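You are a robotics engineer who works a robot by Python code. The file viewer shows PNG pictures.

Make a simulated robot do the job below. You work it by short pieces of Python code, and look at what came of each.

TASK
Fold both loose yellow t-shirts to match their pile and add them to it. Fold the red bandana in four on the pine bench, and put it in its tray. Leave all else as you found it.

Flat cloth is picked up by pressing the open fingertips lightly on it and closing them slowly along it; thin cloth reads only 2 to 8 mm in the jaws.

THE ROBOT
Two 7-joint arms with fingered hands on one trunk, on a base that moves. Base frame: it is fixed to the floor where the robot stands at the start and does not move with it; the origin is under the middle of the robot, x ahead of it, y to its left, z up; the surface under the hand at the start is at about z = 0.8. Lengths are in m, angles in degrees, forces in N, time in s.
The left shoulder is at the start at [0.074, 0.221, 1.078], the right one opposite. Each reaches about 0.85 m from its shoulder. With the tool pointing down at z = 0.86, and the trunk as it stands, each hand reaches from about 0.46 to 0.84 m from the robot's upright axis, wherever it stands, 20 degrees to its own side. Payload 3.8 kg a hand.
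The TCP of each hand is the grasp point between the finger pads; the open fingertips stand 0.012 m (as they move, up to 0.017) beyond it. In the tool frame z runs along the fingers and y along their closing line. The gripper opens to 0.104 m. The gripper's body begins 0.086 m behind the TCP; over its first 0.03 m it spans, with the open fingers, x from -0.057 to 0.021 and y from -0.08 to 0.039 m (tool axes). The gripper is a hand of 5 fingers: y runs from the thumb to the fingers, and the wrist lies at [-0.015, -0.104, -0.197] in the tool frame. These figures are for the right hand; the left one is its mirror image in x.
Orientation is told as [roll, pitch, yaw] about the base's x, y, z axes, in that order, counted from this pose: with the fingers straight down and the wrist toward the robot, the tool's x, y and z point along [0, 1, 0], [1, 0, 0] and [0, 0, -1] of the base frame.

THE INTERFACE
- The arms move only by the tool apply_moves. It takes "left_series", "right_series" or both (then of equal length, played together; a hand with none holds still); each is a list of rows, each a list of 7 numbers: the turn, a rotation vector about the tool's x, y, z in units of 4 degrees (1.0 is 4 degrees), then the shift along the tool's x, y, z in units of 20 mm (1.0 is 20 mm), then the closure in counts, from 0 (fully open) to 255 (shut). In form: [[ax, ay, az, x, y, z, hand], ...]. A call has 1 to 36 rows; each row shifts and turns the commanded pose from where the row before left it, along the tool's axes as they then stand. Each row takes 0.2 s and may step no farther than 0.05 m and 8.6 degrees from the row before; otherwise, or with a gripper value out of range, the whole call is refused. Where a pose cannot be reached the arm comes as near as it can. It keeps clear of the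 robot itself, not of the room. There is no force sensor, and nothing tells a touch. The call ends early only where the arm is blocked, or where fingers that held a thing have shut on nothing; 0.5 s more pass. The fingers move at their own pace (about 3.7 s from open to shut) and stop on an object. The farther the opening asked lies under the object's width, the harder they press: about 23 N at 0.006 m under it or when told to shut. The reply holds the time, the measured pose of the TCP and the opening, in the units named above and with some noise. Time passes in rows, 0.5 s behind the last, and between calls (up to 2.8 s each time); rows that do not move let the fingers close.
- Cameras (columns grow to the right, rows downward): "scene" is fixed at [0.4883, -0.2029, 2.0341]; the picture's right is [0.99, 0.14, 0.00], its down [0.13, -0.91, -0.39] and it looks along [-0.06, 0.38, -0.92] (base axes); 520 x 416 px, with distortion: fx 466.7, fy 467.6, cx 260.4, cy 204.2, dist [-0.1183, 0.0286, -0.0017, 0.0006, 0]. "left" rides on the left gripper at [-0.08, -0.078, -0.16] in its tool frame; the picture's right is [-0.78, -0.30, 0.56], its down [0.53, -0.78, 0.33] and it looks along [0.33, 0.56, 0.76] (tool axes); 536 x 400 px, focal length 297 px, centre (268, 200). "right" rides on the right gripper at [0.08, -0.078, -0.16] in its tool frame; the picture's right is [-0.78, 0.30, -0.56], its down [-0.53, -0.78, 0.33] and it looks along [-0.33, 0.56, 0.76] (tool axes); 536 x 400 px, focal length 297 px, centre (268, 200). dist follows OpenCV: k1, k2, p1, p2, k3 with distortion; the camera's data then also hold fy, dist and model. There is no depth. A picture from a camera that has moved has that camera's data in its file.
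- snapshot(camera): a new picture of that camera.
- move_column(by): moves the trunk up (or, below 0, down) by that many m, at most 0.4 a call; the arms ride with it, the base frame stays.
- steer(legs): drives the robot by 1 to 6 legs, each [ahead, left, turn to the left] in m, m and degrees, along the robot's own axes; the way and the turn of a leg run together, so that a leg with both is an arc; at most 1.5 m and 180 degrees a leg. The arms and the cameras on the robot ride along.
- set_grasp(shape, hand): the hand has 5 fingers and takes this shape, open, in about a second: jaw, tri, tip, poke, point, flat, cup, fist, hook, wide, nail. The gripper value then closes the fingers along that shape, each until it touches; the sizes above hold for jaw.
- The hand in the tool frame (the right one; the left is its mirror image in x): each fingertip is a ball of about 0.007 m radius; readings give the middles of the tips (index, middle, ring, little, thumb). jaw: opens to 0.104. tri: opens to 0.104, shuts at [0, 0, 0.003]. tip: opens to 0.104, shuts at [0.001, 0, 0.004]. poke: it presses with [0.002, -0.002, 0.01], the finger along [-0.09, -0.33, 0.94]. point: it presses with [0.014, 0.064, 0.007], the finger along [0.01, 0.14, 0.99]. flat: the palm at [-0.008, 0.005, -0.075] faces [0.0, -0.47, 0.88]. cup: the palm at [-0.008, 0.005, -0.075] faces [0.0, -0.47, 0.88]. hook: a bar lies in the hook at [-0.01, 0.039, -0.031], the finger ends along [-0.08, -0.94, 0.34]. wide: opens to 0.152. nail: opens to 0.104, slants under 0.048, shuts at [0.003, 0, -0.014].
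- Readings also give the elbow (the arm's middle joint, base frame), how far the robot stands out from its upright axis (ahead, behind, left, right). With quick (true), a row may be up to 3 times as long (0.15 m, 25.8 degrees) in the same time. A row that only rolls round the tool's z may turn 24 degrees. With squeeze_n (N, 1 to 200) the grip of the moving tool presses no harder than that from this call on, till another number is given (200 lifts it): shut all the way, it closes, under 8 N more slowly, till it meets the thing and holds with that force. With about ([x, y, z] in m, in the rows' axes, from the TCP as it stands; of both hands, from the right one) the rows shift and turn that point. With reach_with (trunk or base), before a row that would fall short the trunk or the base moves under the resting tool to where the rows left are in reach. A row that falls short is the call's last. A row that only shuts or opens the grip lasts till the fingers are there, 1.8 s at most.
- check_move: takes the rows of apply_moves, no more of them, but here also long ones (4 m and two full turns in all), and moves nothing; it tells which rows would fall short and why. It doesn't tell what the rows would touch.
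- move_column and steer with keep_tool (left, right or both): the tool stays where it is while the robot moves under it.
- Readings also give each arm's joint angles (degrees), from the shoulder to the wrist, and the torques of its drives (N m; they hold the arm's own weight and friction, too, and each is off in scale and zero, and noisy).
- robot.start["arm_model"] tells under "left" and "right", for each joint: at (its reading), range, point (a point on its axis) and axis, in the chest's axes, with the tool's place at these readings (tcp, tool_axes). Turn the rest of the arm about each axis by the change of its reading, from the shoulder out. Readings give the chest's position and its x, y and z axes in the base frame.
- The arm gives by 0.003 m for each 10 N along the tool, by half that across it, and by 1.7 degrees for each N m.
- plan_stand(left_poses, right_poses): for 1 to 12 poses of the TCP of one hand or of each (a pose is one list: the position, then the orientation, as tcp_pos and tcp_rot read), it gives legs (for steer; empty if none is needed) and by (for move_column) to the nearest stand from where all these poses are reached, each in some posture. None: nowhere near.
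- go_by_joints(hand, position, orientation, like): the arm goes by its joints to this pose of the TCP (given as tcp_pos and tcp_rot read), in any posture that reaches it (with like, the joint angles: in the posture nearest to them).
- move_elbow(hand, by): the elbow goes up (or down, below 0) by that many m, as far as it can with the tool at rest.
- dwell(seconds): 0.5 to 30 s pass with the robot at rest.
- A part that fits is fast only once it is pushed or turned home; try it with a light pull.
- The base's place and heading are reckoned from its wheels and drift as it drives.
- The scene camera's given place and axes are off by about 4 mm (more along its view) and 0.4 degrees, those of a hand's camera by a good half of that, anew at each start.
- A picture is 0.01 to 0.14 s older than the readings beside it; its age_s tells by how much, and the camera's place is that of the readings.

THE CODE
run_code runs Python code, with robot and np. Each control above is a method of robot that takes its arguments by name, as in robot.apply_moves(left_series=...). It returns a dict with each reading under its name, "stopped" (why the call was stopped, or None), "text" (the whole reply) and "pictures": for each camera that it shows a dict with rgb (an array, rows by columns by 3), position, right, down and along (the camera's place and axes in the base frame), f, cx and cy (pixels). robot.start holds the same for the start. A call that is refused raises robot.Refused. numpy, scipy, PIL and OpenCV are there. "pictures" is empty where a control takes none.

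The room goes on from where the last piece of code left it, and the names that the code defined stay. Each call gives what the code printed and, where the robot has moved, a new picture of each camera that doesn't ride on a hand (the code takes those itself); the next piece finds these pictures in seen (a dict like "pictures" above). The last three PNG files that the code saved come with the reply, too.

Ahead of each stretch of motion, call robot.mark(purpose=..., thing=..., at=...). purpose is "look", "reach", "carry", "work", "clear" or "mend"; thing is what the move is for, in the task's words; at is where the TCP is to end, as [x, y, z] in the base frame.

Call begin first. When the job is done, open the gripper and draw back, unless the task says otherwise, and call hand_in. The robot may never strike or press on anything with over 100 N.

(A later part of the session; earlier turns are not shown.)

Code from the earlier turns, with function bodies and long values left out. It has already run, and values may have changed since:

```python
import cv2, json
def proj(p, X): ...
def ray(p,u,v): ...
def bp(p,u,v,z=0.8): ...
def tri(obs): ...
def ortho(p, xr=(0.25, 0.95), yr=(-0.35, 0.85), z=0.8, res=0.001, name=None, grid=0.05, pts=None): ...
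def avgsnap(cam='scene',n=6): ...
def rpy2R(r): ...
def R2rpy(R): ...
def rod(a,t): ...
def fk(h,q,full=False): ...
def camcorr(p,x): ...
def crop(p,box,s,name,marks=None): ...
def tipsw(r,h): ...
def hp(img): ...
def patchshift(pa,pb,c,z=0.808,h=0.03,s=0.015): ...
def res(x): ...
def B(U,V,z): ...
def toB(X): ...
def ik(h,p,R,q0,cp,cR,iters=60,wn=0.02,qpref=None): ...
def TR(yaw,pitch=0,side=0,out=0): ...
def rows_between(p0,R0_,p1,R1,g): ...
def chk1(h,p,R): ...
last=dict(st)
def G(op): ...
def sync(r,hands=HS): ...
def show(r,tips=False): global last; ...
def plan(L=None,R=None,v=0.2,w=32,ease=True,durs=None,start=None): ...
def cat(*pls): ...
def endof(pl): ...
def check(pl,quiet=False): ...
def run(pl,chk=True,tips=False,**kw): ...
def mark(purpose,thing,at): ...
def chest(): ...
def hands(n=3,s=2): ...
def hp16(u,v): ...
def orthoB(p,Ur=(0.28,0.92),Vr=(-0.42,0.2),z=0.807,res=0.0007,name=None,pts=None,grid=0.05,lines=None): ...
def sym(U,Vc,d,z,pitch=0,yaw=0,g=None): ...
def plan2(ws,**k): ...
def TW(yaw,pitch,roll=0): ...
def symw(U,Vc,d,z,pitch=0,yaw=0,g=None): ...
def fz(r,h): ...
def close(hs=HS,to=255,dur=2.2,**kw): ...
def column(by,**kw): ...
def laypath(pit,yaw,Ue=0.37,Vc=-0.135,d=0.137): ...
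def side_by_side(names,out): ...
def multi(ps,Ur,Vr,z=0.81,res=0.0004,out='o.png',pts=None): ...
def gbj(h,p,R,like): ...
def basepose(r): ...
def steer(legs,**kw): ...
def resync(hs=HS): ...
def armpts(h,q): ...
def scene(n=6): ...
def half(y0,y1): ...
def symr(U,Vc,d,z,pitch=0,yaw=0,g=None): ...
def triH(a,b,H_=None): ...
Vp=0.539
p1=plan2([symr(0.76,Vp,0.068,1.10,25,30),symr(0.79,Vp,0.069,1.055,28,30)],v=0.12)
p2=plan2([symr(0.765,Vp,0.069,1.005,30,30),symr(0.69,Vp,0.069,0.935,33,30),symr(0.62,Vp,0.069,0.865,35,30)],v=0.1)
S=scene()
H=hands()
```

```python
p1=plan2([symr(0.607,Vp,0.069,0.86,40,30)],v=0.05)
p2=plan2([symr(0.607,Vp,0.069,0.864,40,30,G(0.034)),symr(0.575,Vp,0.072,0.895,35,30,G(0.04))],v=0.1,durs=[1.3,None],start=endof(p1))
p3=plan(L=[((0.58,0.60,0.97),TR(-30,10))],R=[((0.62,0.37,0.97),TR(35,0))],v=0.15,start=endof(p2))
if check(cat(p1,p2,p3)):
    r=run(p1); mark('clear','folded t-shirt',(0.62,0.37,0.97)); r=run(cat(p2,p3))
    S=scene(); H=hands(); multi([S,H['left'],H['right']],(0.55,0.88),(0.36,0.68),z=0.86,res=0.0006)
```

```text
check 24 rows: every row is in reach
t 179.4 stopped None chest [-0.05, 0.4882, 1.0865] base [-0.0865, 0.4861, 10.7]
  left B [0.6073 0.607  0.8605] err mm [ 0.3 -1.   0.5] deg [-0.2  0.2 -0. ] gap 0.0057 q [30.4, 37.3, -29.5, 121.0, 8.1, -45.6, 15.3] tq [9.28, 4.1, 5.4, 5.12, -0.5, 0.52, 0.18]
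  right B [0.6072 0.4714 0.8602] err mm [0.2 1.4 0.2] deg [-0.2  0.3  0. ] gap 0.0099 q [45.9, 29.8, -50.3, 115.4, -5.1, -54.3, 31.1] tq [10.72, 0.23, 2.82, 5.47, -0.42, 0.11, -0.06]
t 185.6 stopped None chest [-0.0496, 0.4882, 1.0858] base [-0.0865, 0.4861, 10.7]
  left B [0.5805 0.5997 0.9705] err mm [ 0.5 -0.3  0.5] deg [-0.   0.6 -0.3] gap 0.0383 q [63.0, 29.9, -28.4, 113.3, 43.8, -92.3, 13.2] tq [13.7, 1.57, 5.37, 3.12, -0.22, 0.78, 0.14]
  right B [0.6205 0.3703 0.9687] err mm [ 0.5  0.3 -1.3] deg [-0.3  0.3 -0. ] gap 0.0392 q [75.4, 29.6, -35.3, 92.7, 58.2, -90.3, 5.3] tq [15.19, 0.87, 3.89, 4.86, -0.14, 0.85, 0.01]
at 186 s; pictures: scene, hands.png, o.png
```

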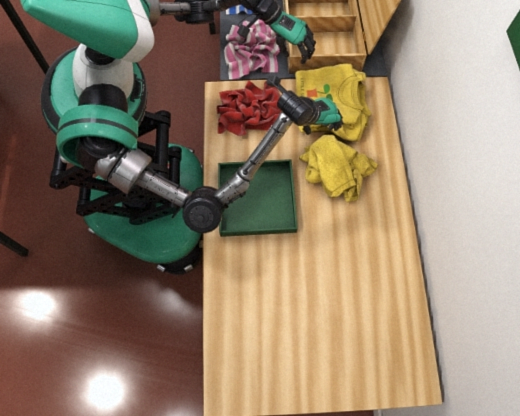

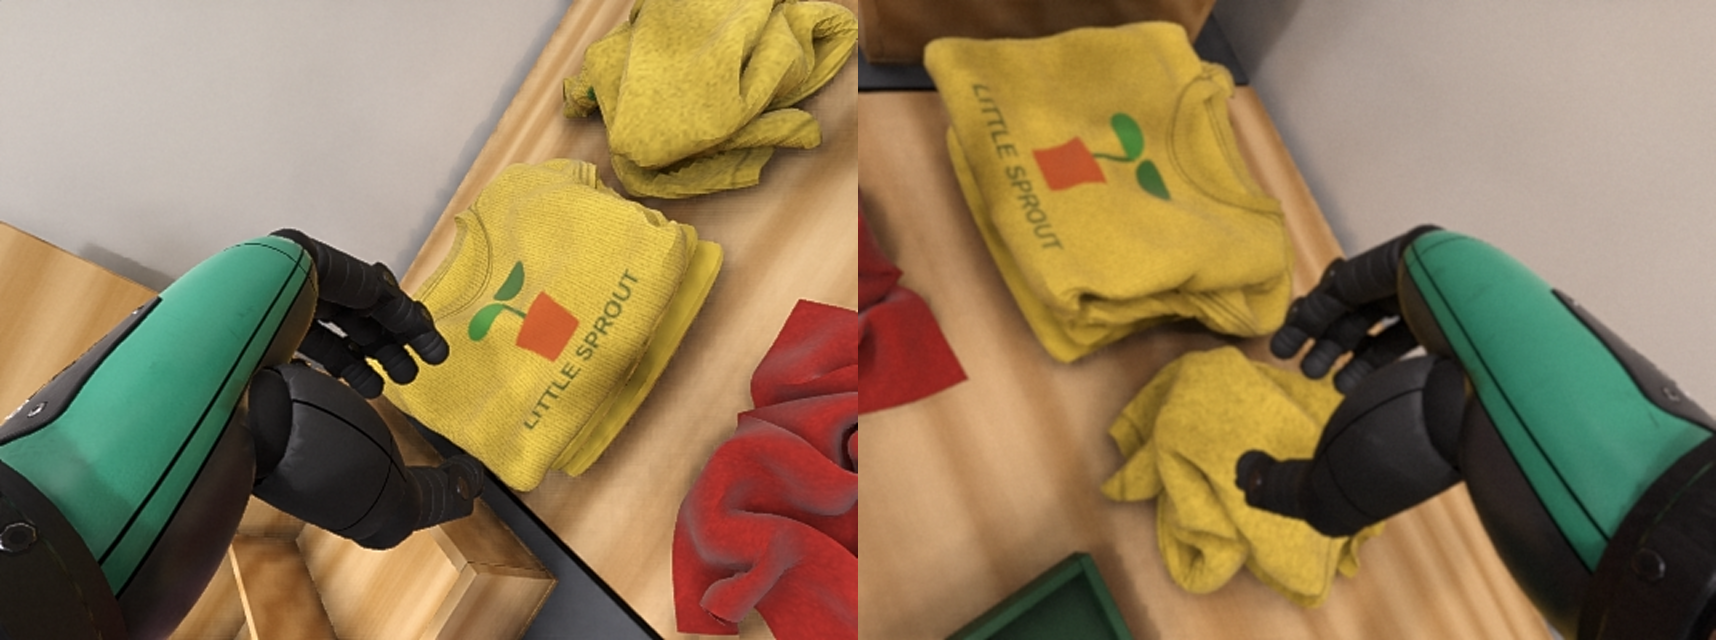

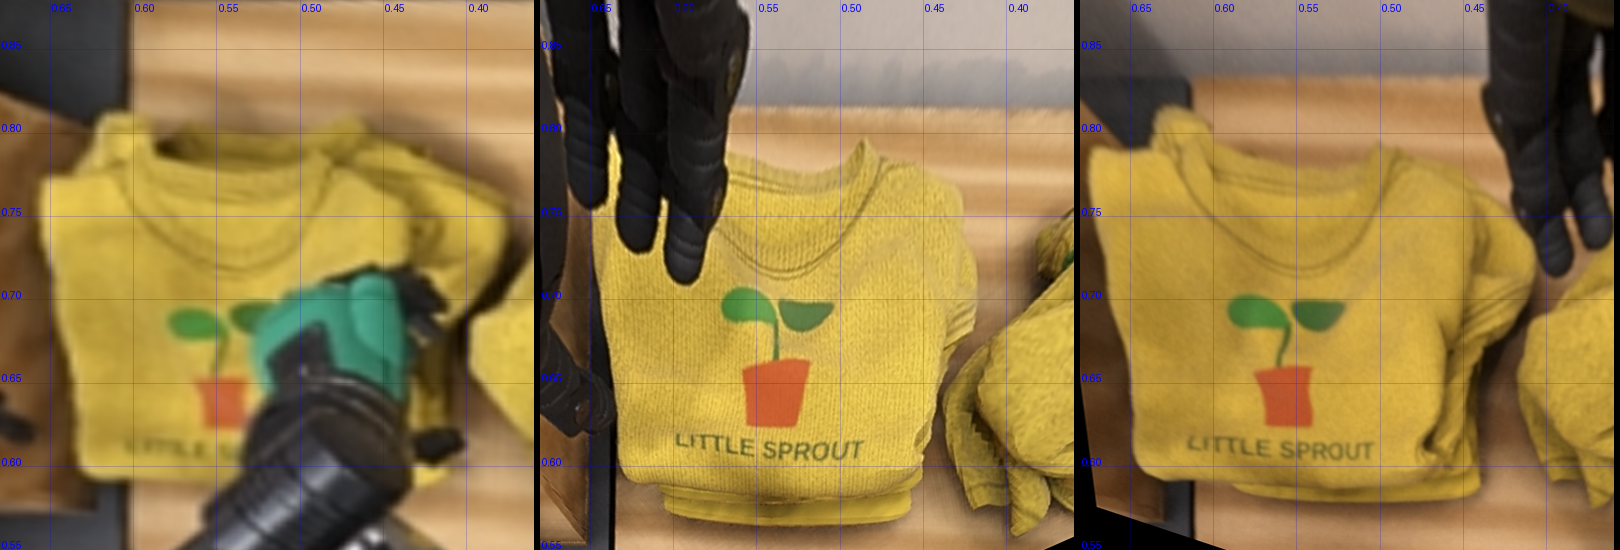

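```python
Rr=avgsnap('right',8); Ll=avgsnap('left',4); S=scene(12)
crop(Rr,(110,80,310,260),7,'a.png'); crop(Ll,(270,70,470,230),6,'b.png'); crop(S,(290,55,390,165),9,'c.png')
```

```text
at 186 s; pictures: a.png, b.png, c.png
```

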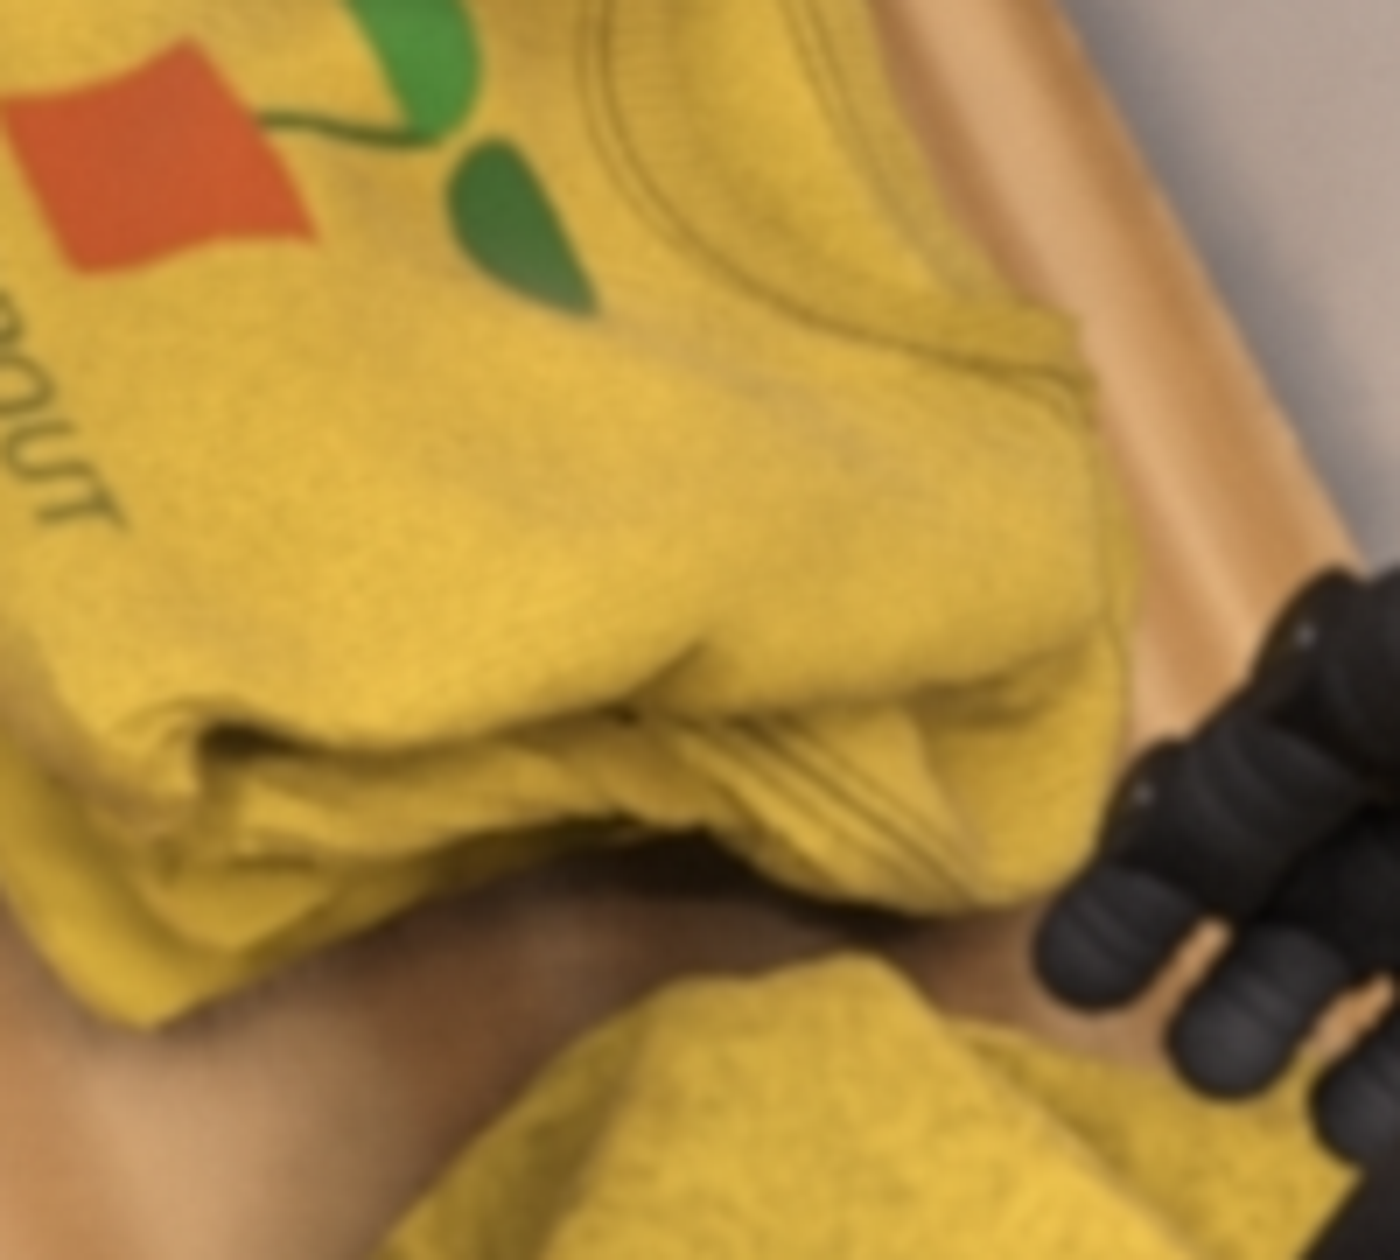

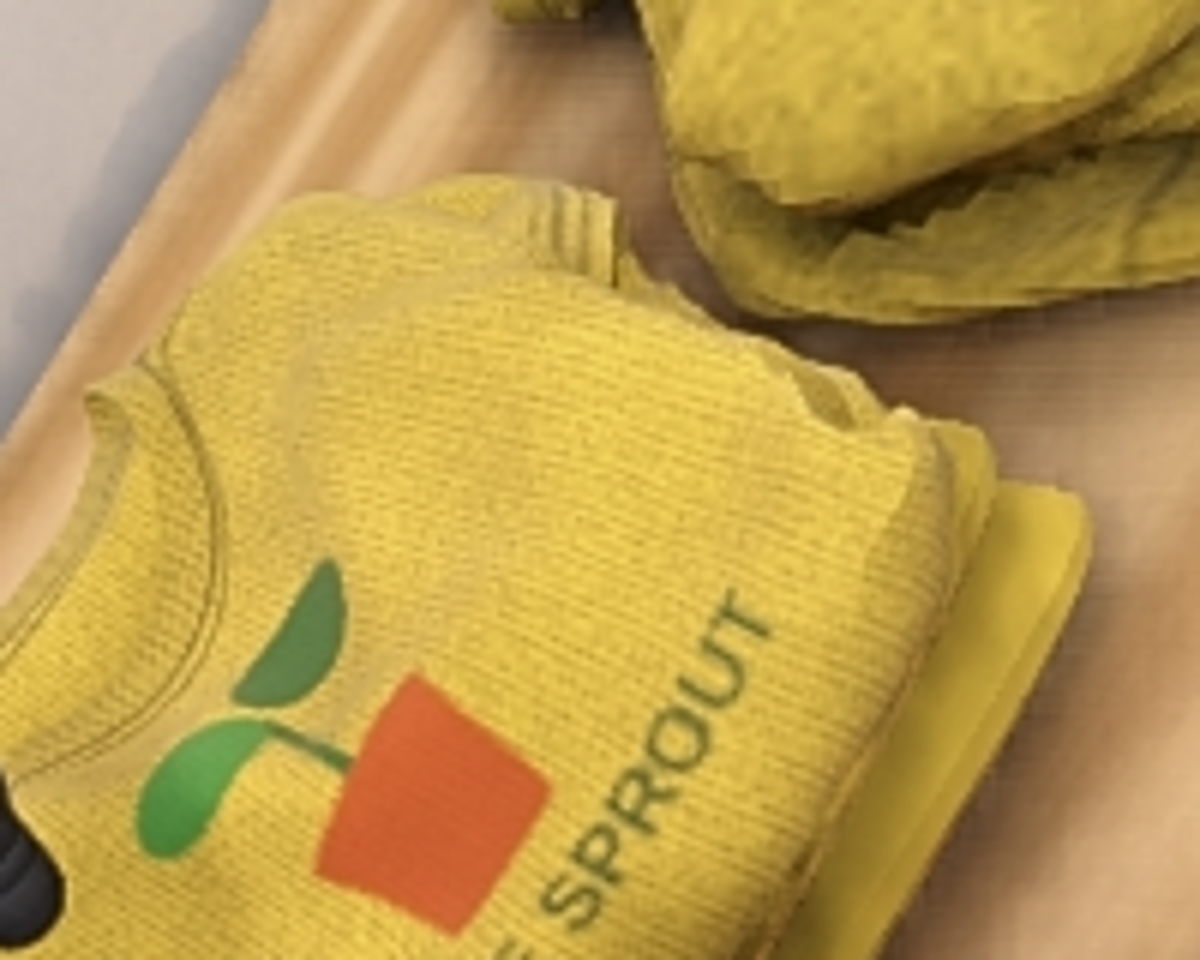

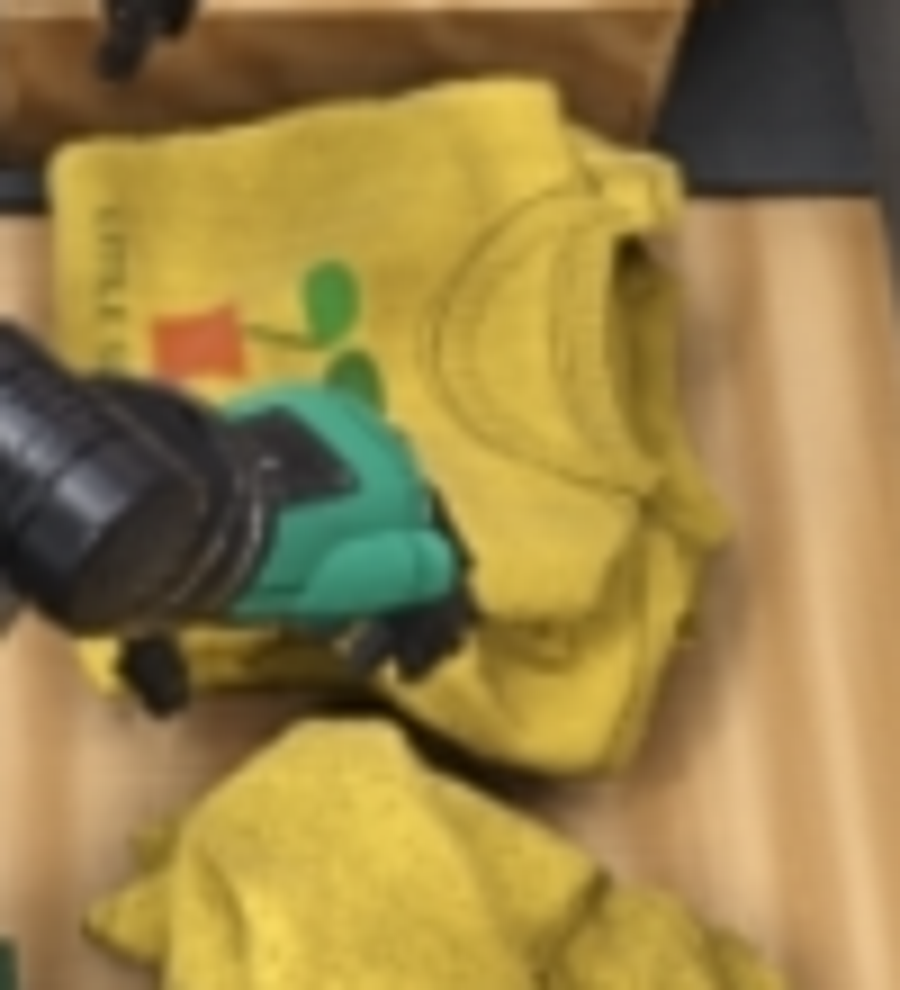

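```python
def T3(*obs):
    X,e=tri([(p,u-.5,v-.5) for p,u,v in obs]); return np.round(toB(X),3),[tuple(x) for x in e]
print('bandana corner hands',T3((Ll,800/1.6,300/1.6),(Rr,(967-858)/1.6,380/1.6)),np.round(toB(bp(Ll,800/1.6-.5,300/1.6-.5,0.804)),3),np.round(toB(bp(Rr,109/1.6-.5,380/1.6-.5,0.804)),3),'scene',np.round(toB(bp(S,854/3-.5,391/3-.5,0.804)),3))
print('apex',T3((Rr,252.9,210),(S,353.9,140.8),(Ll,351.7,99.2)),T3((Rr,252.9,210),(Ll,351.7,99.2)))
print('r shoulder',T3((Rr,266.4,170.7),(S,356.3,123.3),(Ll,320,102.8)))
print('l shoulder',T3((Rr,195,14),(S,350.9,64.1)))
print('near left',T3((Rr,68/1.6,42/1.6),(S,296,71.5),(Ll,527/1.6,490/1.6)))
print('collar r',T3((Rr,110+1078/7,80+322/7),(Ll,270+88/6,70+395/6)))
print('pot',T3((Rr,110+318/7,80+242/7),(Ll,270+417/6,70+670/6)))
print('slab2 corner',T3((Rr,110+235/7,80+948/7),(Ll,270+980/6,70+432/6)),'slab1',T3((Rr,110+150/7,80+1025/7),(Ll,270+1080/6,70+495/6)))
```

```text
bandana corner hands (array([0.547, 0.459, 0.813]), [(np.float64(-4.3), np.float64(-0.3)), (np.float64(-3.1), np.float64(2.4))]) [0.547 0.455 0.804] [0.551 0.463 0.804] scene [0.552 0.453 0.804]
apex (array([0.752, 0.402, 0.821]), [(np.float64(7.4), np.float64(2.8)), (np.float64(-1.5), np.float64(-0.9)), (np.float64(0.4), np.float64(5.0))]) (array([0.728, 0.409, 0.845]), [(np.float64(1.4), np.float64(-1.7)), (np.float64(2.1), np.float64(0.2))])
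r shoulder (array([0.757, 0.436, 0.865]), [(np.float64(3.5), np.float64(4.6)), (np.float64(-0.7), np.float64(-1.1)), (np.float64(-1.2), np.float64(3.1))])
l shoulder (array([0.768, 0.654, 0.871]), [(np.float64(2.0), np.float64(6.2)), (np.float64(-0.6), np.float64(-2.2))])
near left (array([0.593, 0.627, 0.87 ]), [(np.float64(0.7), np.float64(7.4)), (np.float64(-0.7), np.float64(-1.1)), (np.float64(-4.3), np.float64(-1.4))])
collar r (array([0.773, 0.493, 0.878]), [(np.float64(-1.1), np.float64(1.2)), (np.float64(-1.4), np.float64(-0.4))])
pot (array([0.642, 0.524, 0.888]), [(np.float64(-1.9), np.float64(1.9)), (np.float64(-2.5), np.float64(-0.5))])
slab2 corner (array([0.603, 0.447, 0.849]), [(np.float64(-2.6), np.float64(2.4)), (np.float64(-3.6), np.float64(-0.2))]) slab1 (array([0.595, 0.445, 0.829]), [(np.float64(-2.9), np.float64(2.6)), (np.float64(-4.2), np.float64(-0.3))])
at 186 s; pictures: none, as the robot has not moved
```

```python
mark('mend','folded t-shirt (lift collar to tuck the flap)',(0.77,0.497,0.875))
pA=plan(L=[((0.70,0.54,0.965),TW(-28,12),G(0.034)),((0.765,0.50,0.92),TW(-28,15),G(0.034))],R=[((0.66,0.33,0.965),TR(35,0)),((0.68,0.30,0.95),TR(35,0))],v=0.15)
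r=run(pA); H=hands(); 
tp=[toB(x) for x in tipsw(last,'left')]
multi([H['left'],H['right']],(0.68,0.86),(0.36,0.6),z=0.872,res=0.0003,pts=tp)
```

```text
t 188.8 stopped None chest [-0.0495, 0.4882, 1.0858] base [-0.0865, 0.4861, 10.7]
  left B [0.7653 0.5002 0.9199] err mm [ 0.3  0.2 -0.1] deg [ 0.3  0.3 -0. ] gap 0.0341 q [78.6, 5.2, -35.8, 58.0, 36.5, -61.3, 1.1] tq [17.87, -1.17, 3.73, 5.79, 0.0, 0.91, 0.18]
  right B [0.6803 0.3005 0.949 ] err mm [ 0.3  0.5 -1. ] deg [-0.4  0.3 -0. ] gap 0.0392 q [78.0, 30.1, -33.6, 75.3, 60.2, -84.9, -10.0] tq [16.2, 1.36, 3.49, 5.82, 0.13, 0.75, 0.03]
at 189 s; pictures: scene, hands.png, o.png
```

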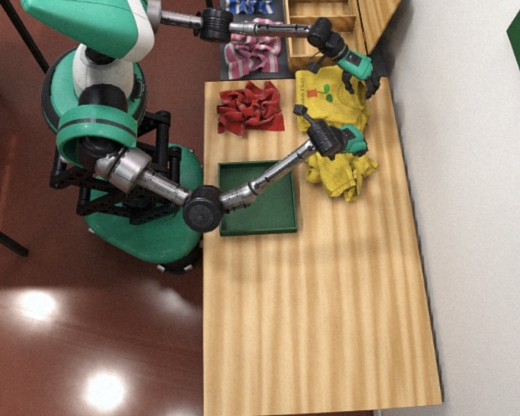

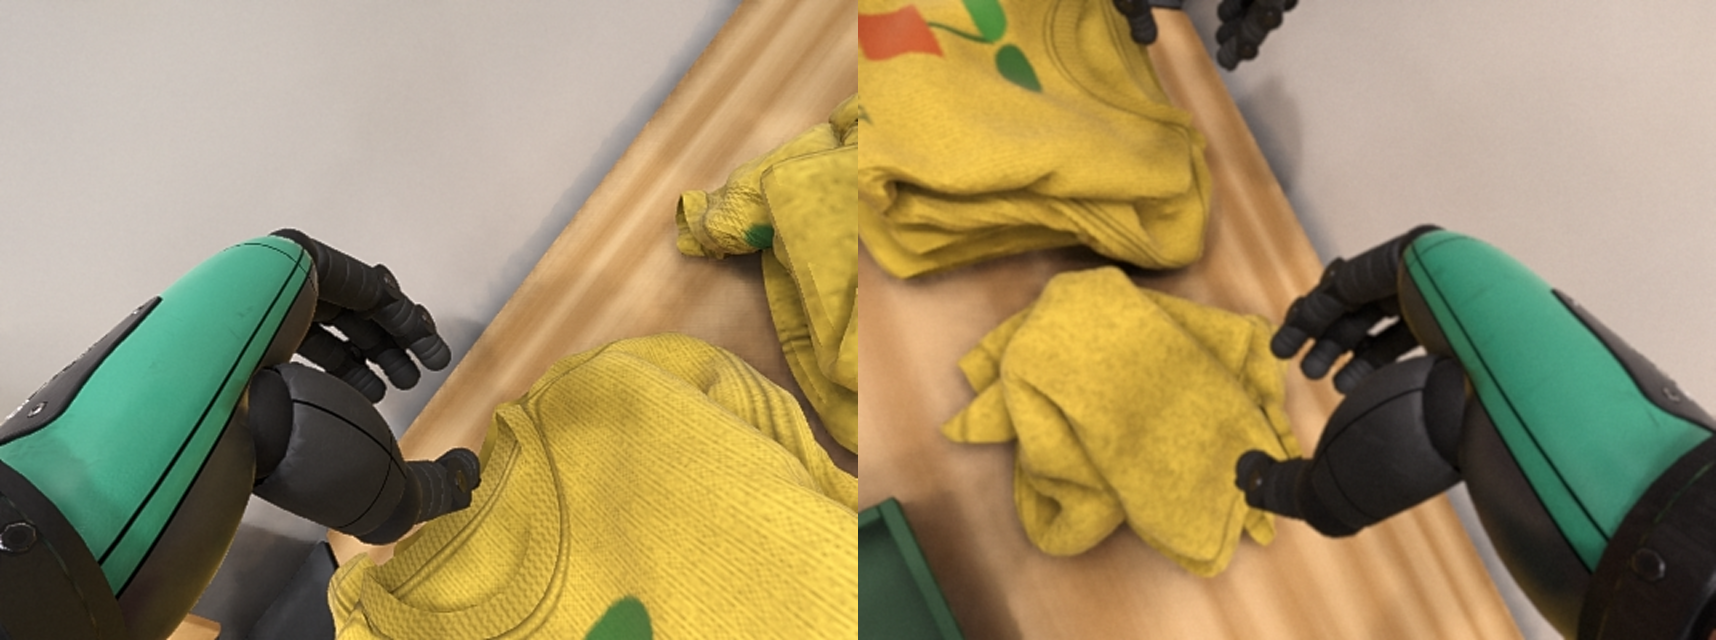

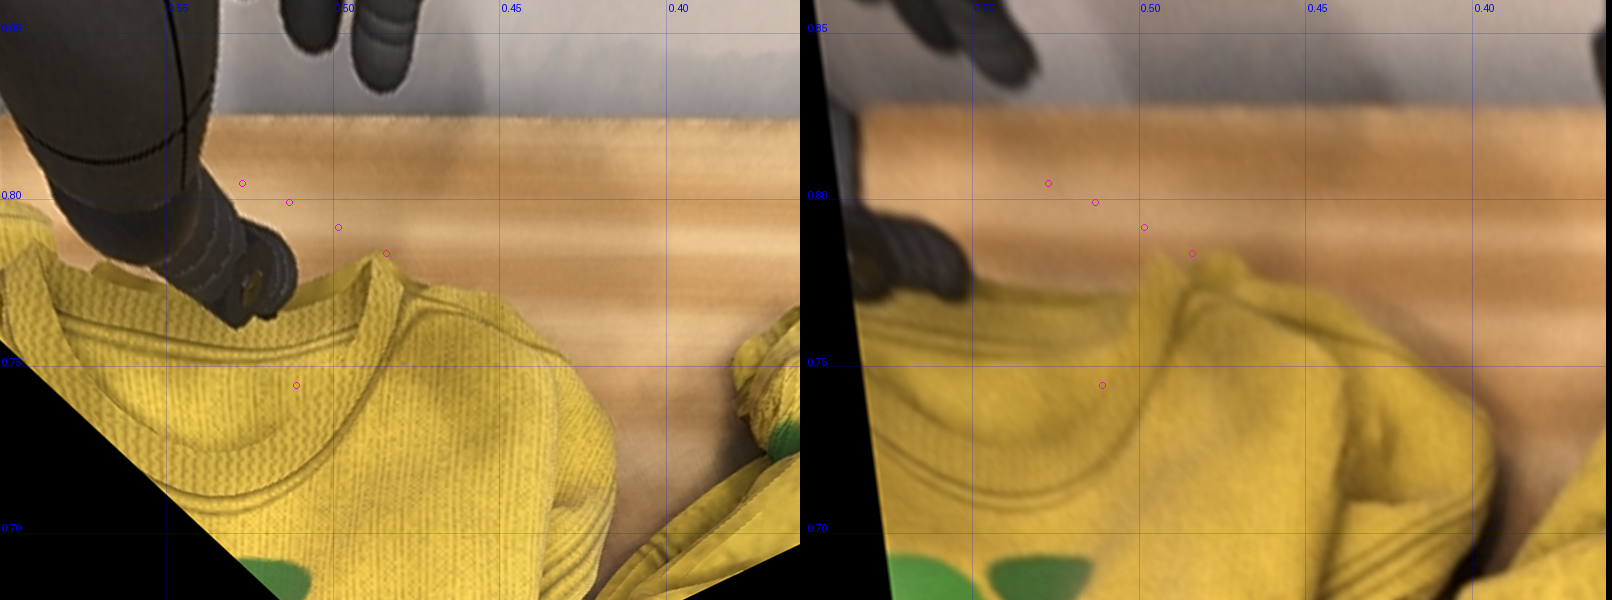

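```python
print(T3((Ll,270+88/6,70+395/6),(H['left'],498/1.6,405/1.6)))
pA=plan(L=[((0.772,0.487,0.89),TW(-25,12)),((0.772,0.487,0.864),TW(-25,10))],v=0.07)
pB=plan(L=[(None,None,255)],durs=[1.8],ease=False,start=endof(pA))
pC=plan(L=[((0.755,0.495,0.915),TW(-25,10)),((0.705,0.53,0.965),TW(-25,5))],v=0.08,start=endof(pB))
if check(cat(pA,pB,pC)):
    r=run(cat(pA,pB,pC),tips=True); S=scene(); H=hands(); crop(S,(290,45,400,165),8,'c.png')
```

```text
(array([0.796, 0.486, 0.859]), [(np.float64(0.3), np.float64(-0.1)), (np.float64(-0.6), np.float64(0.1))])
check 27 rows: every row is in reach
t 196.2 stopped None chest [-0.0504, 0.4883, 1.0868] base [-0.0865, 0.4861, 10.7]
  left B [0.7053 0.5302 0.9643] err mm [ 0.3  0.2 -0.7] deg [-0.2  0.3 -0.2] gap 0.0 q [79.9, 10.2, -35.5, 71.8, 37.5, -82.1, 9.3] tq [17.7, -1.36, 4.3, 4.67, -0.07, 0.73, 0.12]
     tips [[-0.0067, 0.0039, 0.0037], [0.0107, 0.0023, 0.0046], [0.0281, 0.0035, 0.0013], [0.0425, 0.0056, -0.0124], [0.002, -0.0049, 0.0025]]
  right B [0.6805 0.3004 0.9494] err mm [ 0.5  0.4 -0.6] deg [-0.4  0.3 -0. ] gap 0.0392 q [77.9, 30.0, -33.6, 75.0, 60.2, -84.8, -10.2] tq [16.72, 1.05, 3.47, 5.78, 0.09, 0.82, 0.01]
     tips [[0.0052, 0.0272, 0.0041], [-0.011, 0.0267, 0.0039], [-0.0272, 0.0273, 0.0], [-0.0433, 0.0288, -0.012], [-0.0001, -0.0283, 0.0031]]
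at 196 s; pictures: scene, hands.png, c.png
```

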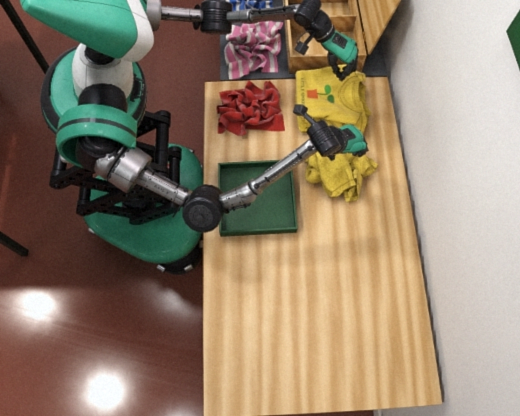

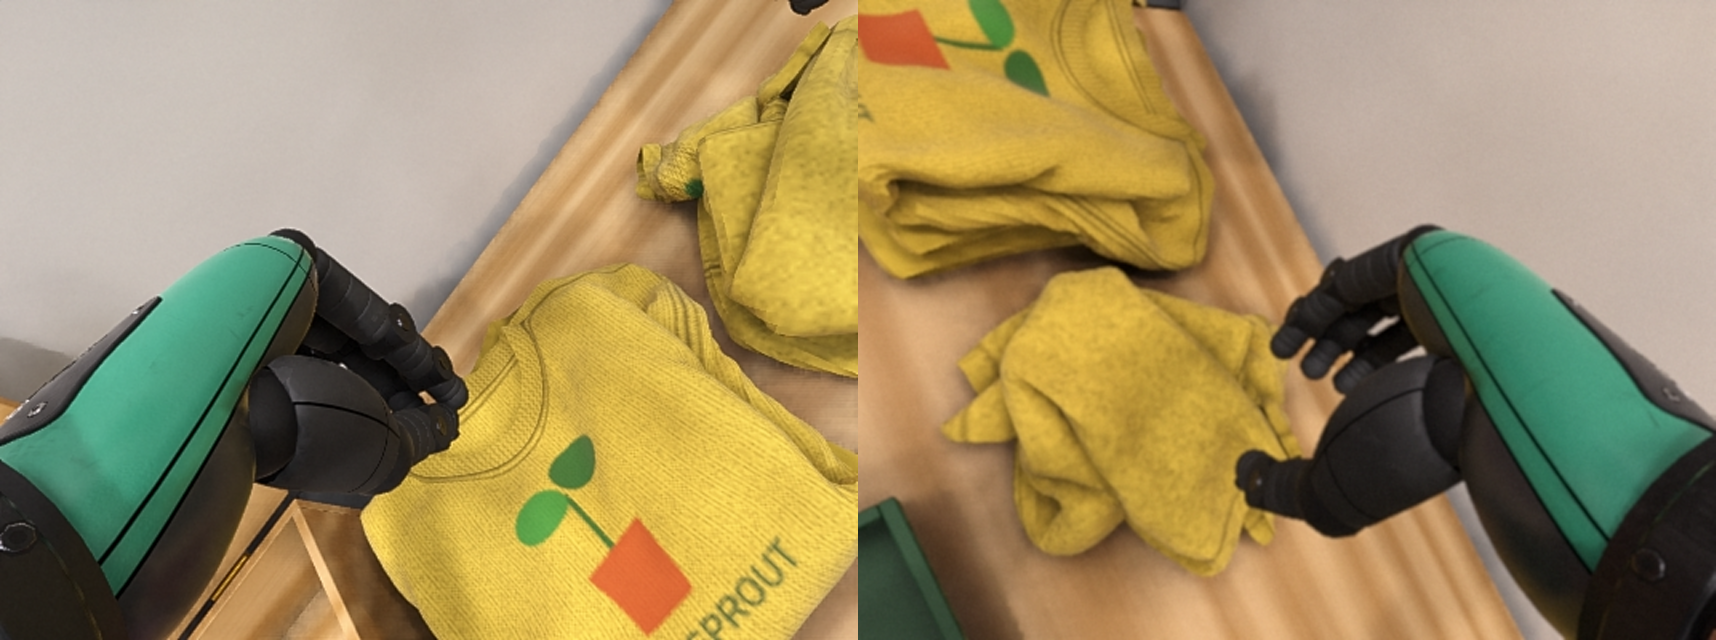

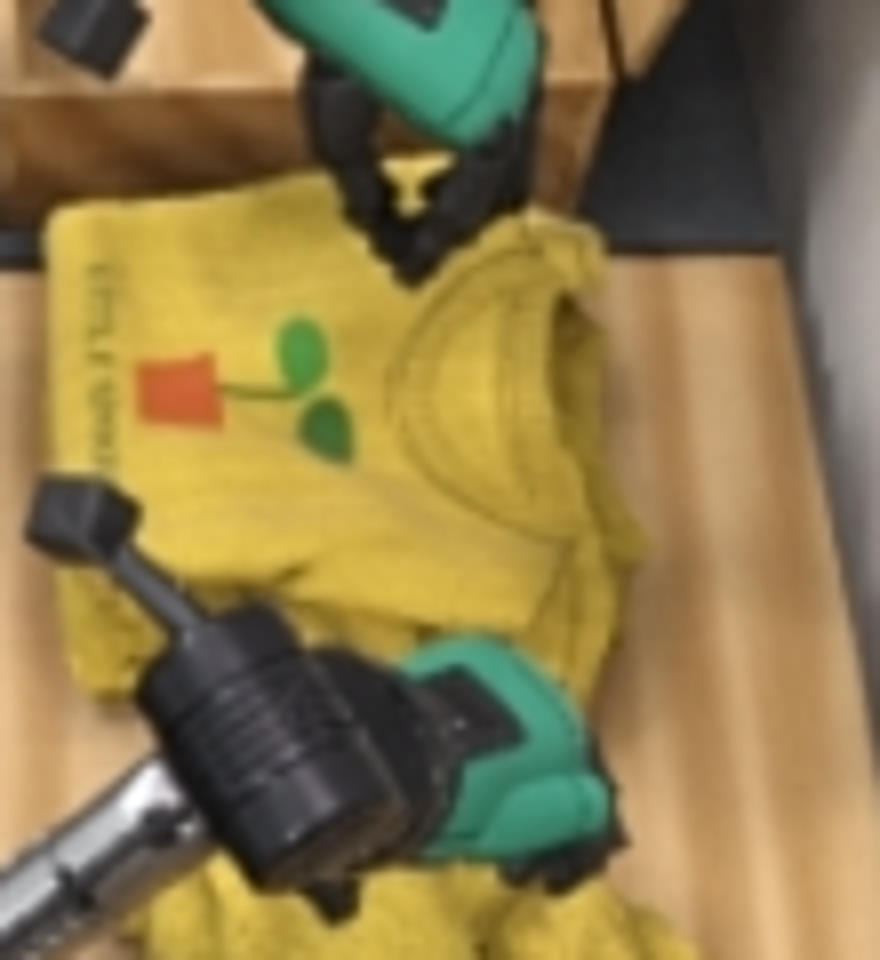

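```python
def stereo(pa,pb,Ur,Vr,zs=np.arange(0.80,0.905,0.0025),res=0.001,win=9):
    """plane-sweep height map from two pictures"""
    def feat(p,z):
        g=cv2.cvtColor(orthoB(p,Ur,Vr,z=z,res=res),cv2.COLOR_RGB2GRAY).astype(np.float32)
        return cv2.GaussianBlur(g,(0,0),1.2)-cv2.GaussianBlur(g,(0,0),6)
    sc=[]
    for z in zs:
        a,b=feat(pa,z),feat(pb,z); f=lambda x:cv2.GaussianBlur(x,(0,0),win/2)
        sc.append(f(a*b)/np.sqrt(f(a*a)*f(b*b)+0.3))
    sc=np.array(sc); return zs[sc.argmax(0)],sc.max(0)
Ln=avgsnap('left',4); Rn=avgsnap('right',8)
crop(Ln,(280,140,480,290),6,'a.png'); crop(Rn,(90,40,250,185),7,'b.png')
multi([Ln,Rn,scene(10)],(0.66,0.84),(0.37,0.55),z=0.855,res=0.0003)
```

```text
at 196 s; pictures: a.png, b.png, o.png
```

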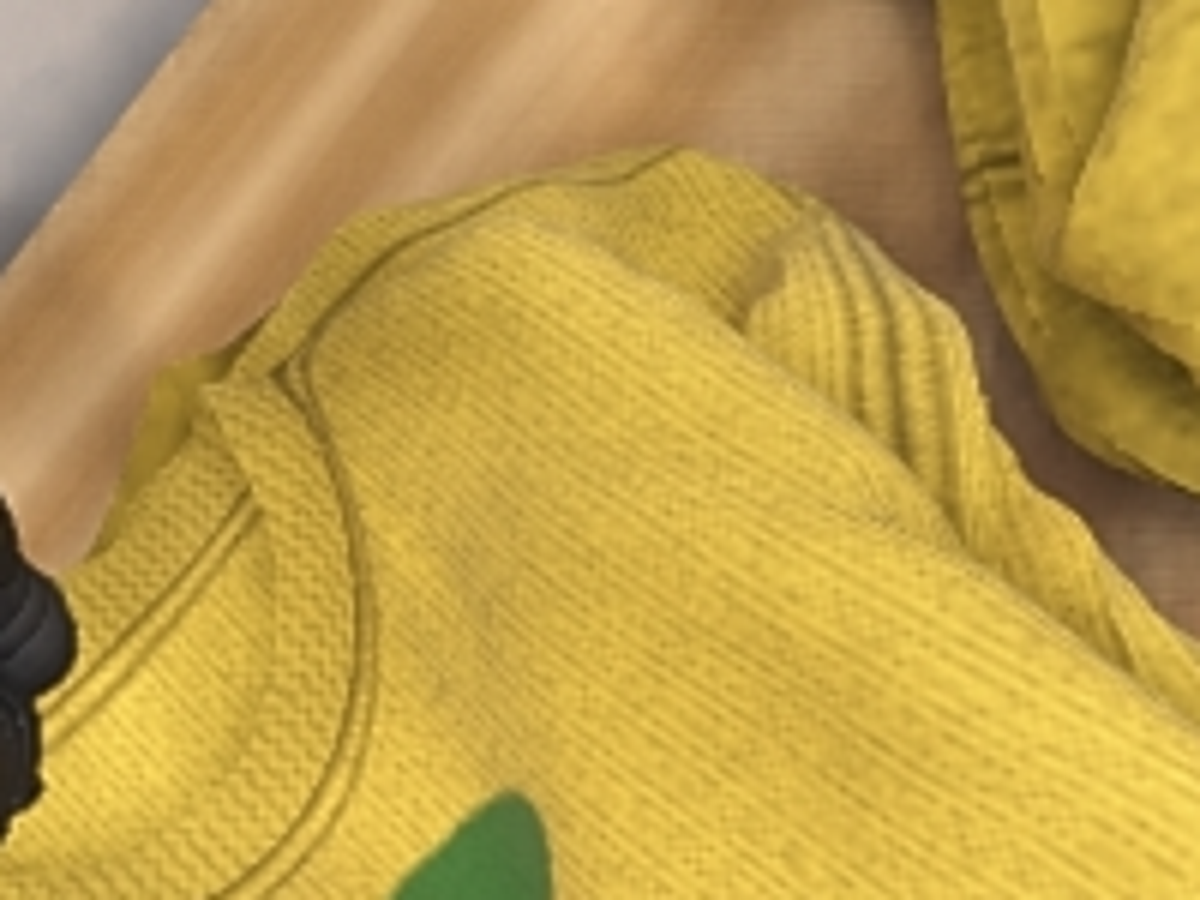

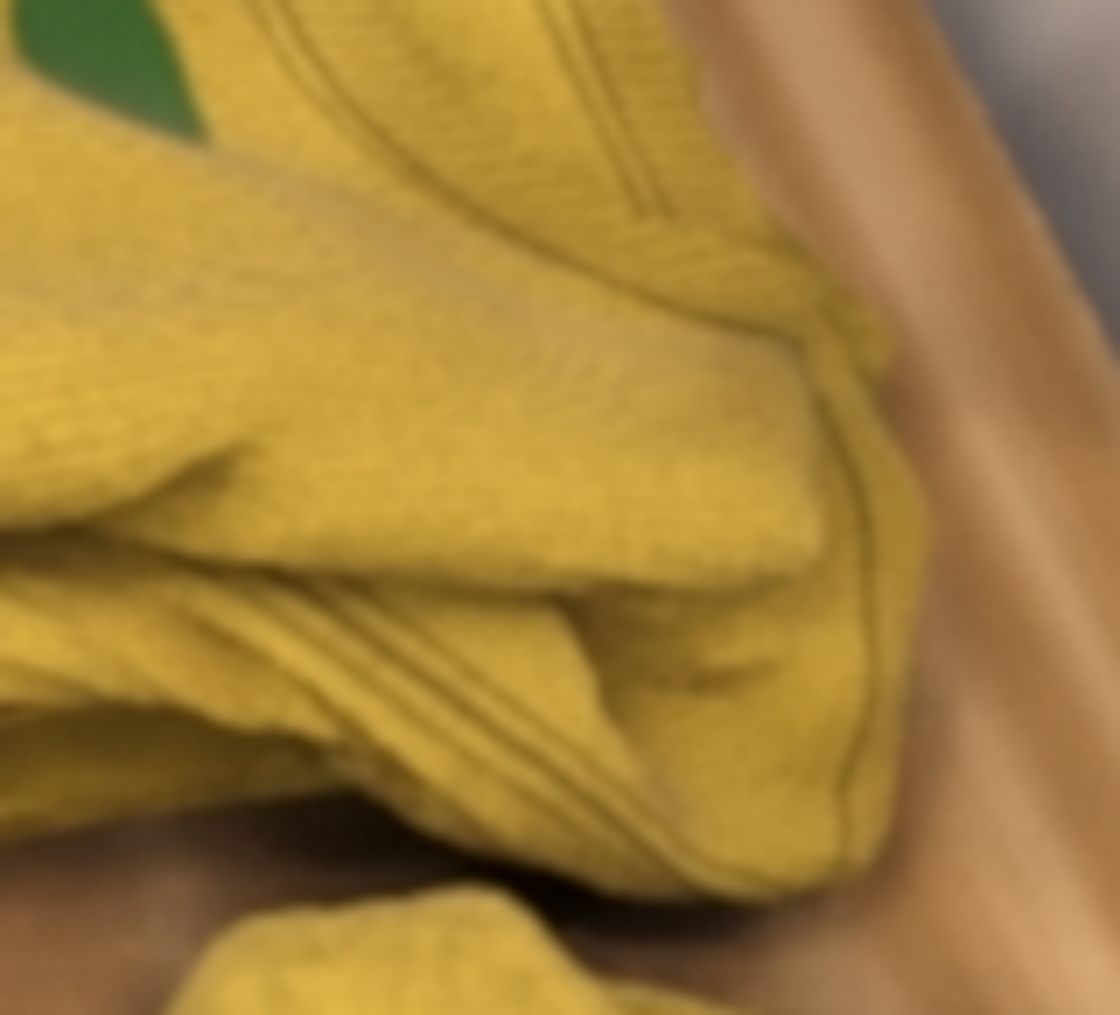

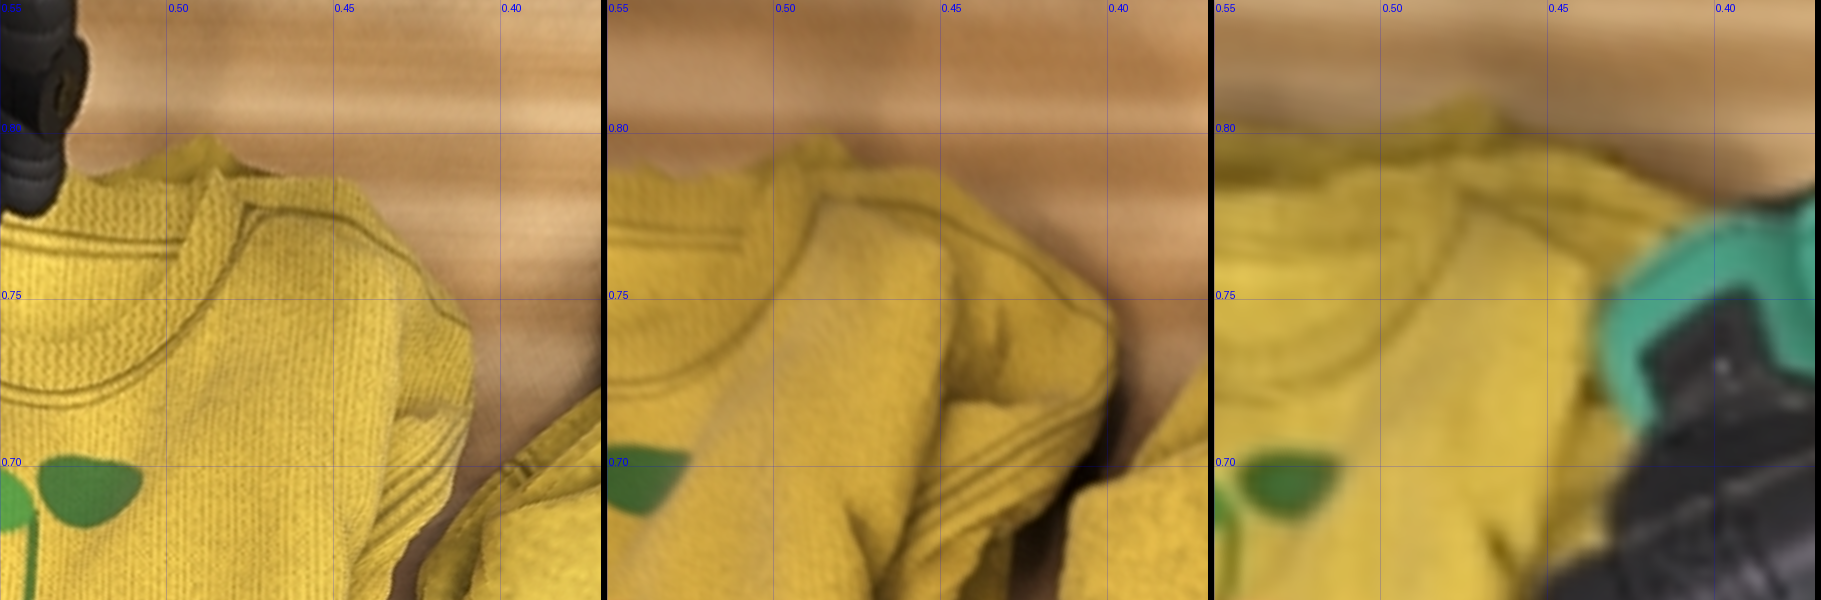

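```python
mark('mend','folded t-shirt (lift shoulder to tuck the flap)',(0.742,0.449,0.857))
pA=plan(L=[((0.738,0.455,0.91),TR(-75,20),G(0.038)),((0.742,0.449,0.857),TR(-75,20))],v=0.1,durs=[1.6,0.8])
pB=plan(L=[(None,None,255)],durs=[2.0],ease=False,start=endof(pA))
pC=plan(L=[((0.738,0.458,0.895),)],v=0.08,start=endof(pB))
if check(cat(pA,pB,pC)):
    r=run(cat(pA,pB,pC),tips=True); S=scene(); H=hands()
```

```text
check 32 rows: every row is in reach
t 203.6 stopped None chest [-0.0503, 0.4883, 1.0867] base [-0.0865, 0.4861, 10.7]
  left B [0.7388 0.4588 0.8946] err mm [ 0.8  0.8 -0.4] deg [ 0.3  0.3 -0.1] gap 0.0044 q [83.2, -0.2, -37.1, 45.0, 57.1, -66.1, -56.2] tq [18.64, -2.18, 3.47, 5.57, 0.44, 0.8, 0.13]
     tips [[-0.0084, 0.0108, 0.0051], [0.012, 0.0097, 0.0026], [0.0273, 0.004, 0.0007], [0.0425, 0.0056, -0.0124], [-0.0011, -0.0052, 0.0009]]
  right B [0.6804 0.3003 0.9494] err mm [ 0.4  0.3 -0.6] deg [-0.4  0.3 -0. ] gap 0.0392 q [77.9, 30.0, -33.6, 75.0, 60.2, -84.8, -10.1] tq [16.55, 0.9, 3.44, 5.67, 0.1, 0.81, 0.0]
     tips [[0.0052, 0.0272, 0.0041], [-0.011, 0.0267, 0.0039], [-0.0272, 0.0273, 0.0], [-0.0433, 0.0288, -0.012], [-0.0001, -0.0283, 0.0031]]
at 204 s; pictures: scene, hands.png
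```

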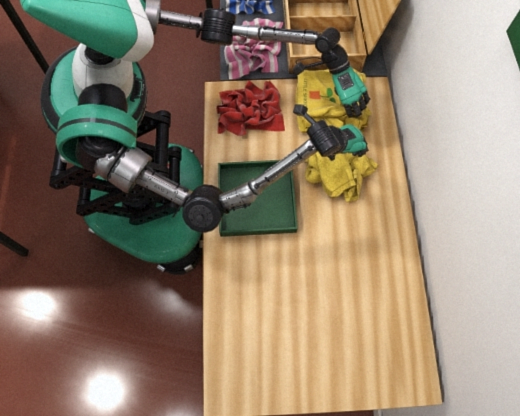

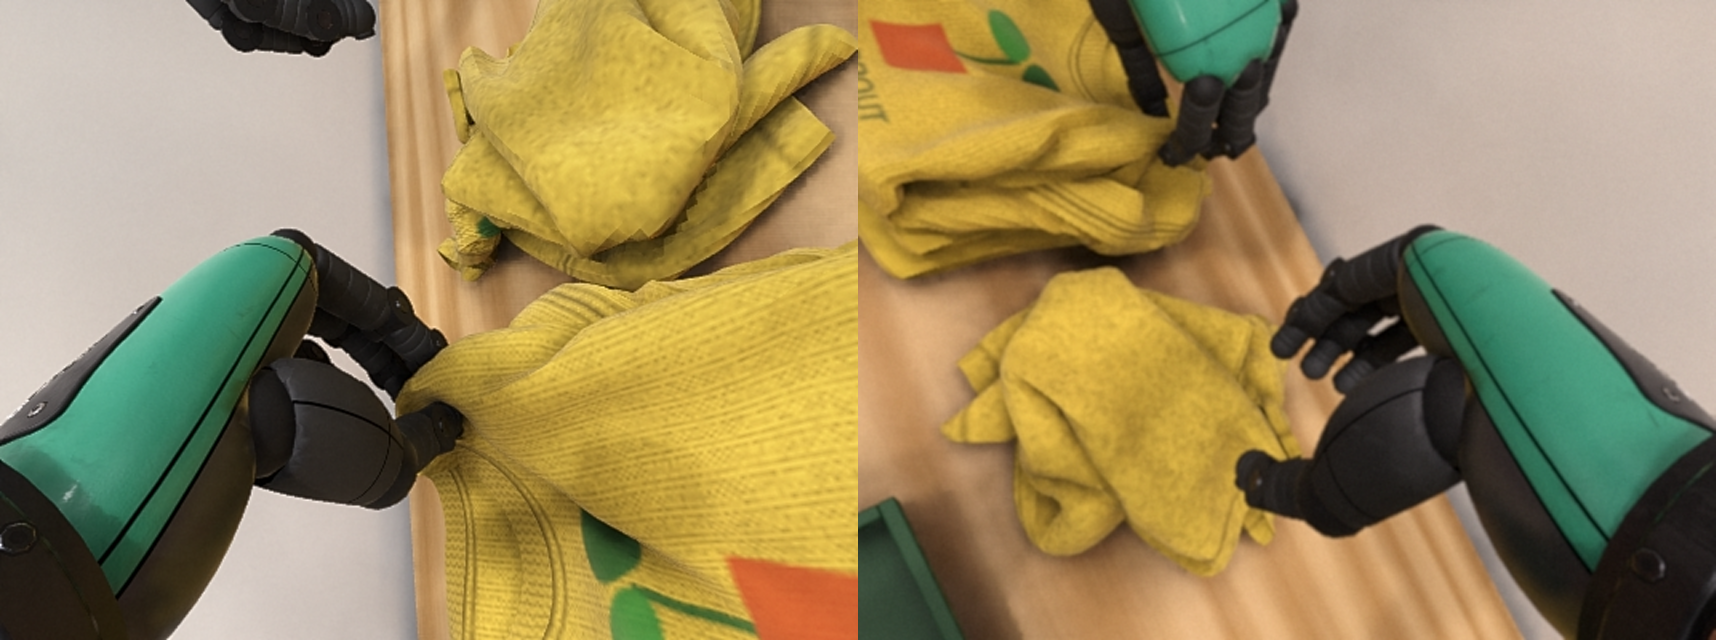

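```python
r=run(plan(L=[((0.715,0.49,0.945),TR(-72,12)),((0.68,0.535,0.965),TR(-70,5))],v=0.08),tips=True)
Ln=avgsnap('left',4); Rn=avgsnap('right',8); S=scene(10); H={'left':Ln,'right':Rn}
crop(Rn,(30,0,260,185),6,'b.png'); multi([Ln,Rn,S],(0.6,0.84),(0.37,0.6),z=0.845,res=0.0004)
```

```text
t 206.3 stopped None chest [-0.0497, 0.4884, 1.0862] base [-0.0865, 0.4861, 10.7]
  left B [0.6807 0.5354 0.9647] err mm [ 0.7  0.4 -0.3] deg [ 0.2  0.2 -0.1] gap 0.0042 q [85.7, 10.3, -33.5, 58.4, 64.2, -88.1, -40.5] tq [17.39, -0.12, 4.21, 5.07, 0.44, 0.49, 0.21]
     tips [[-0.0084, 0.0108, 0.0051], [0.0104, 0.0101, 0.0039], [0.0273, 0.004, 0.0007], [0.042, 0.0058, -0.0116], [-0.0021, -0.0045, 0.0005]]
  right B [0.6807 0.3004 0.9493] err mm [ 0.7  0.4 -0.7] deg [-0.3  0.3 -0. ] gap 0.0392 q [78.0, 30.0, -33.6, 75.1, 60.2, -84.9, -10.1] tq [16.57, 0.9, 3.36, 5.58, 0.07, 0.82, 0.0]
     tips [[0.0052, 0.0272, 0.0041], [-0.011, 0.0267, 0.0039], [-0.0272, 0.0273, 0.0], [-0.0433, 0.0288, -0.012], [-0.0001, -0.0283, 0.0031]]
at 207 s; pictures: scene, b.png, o.png
```

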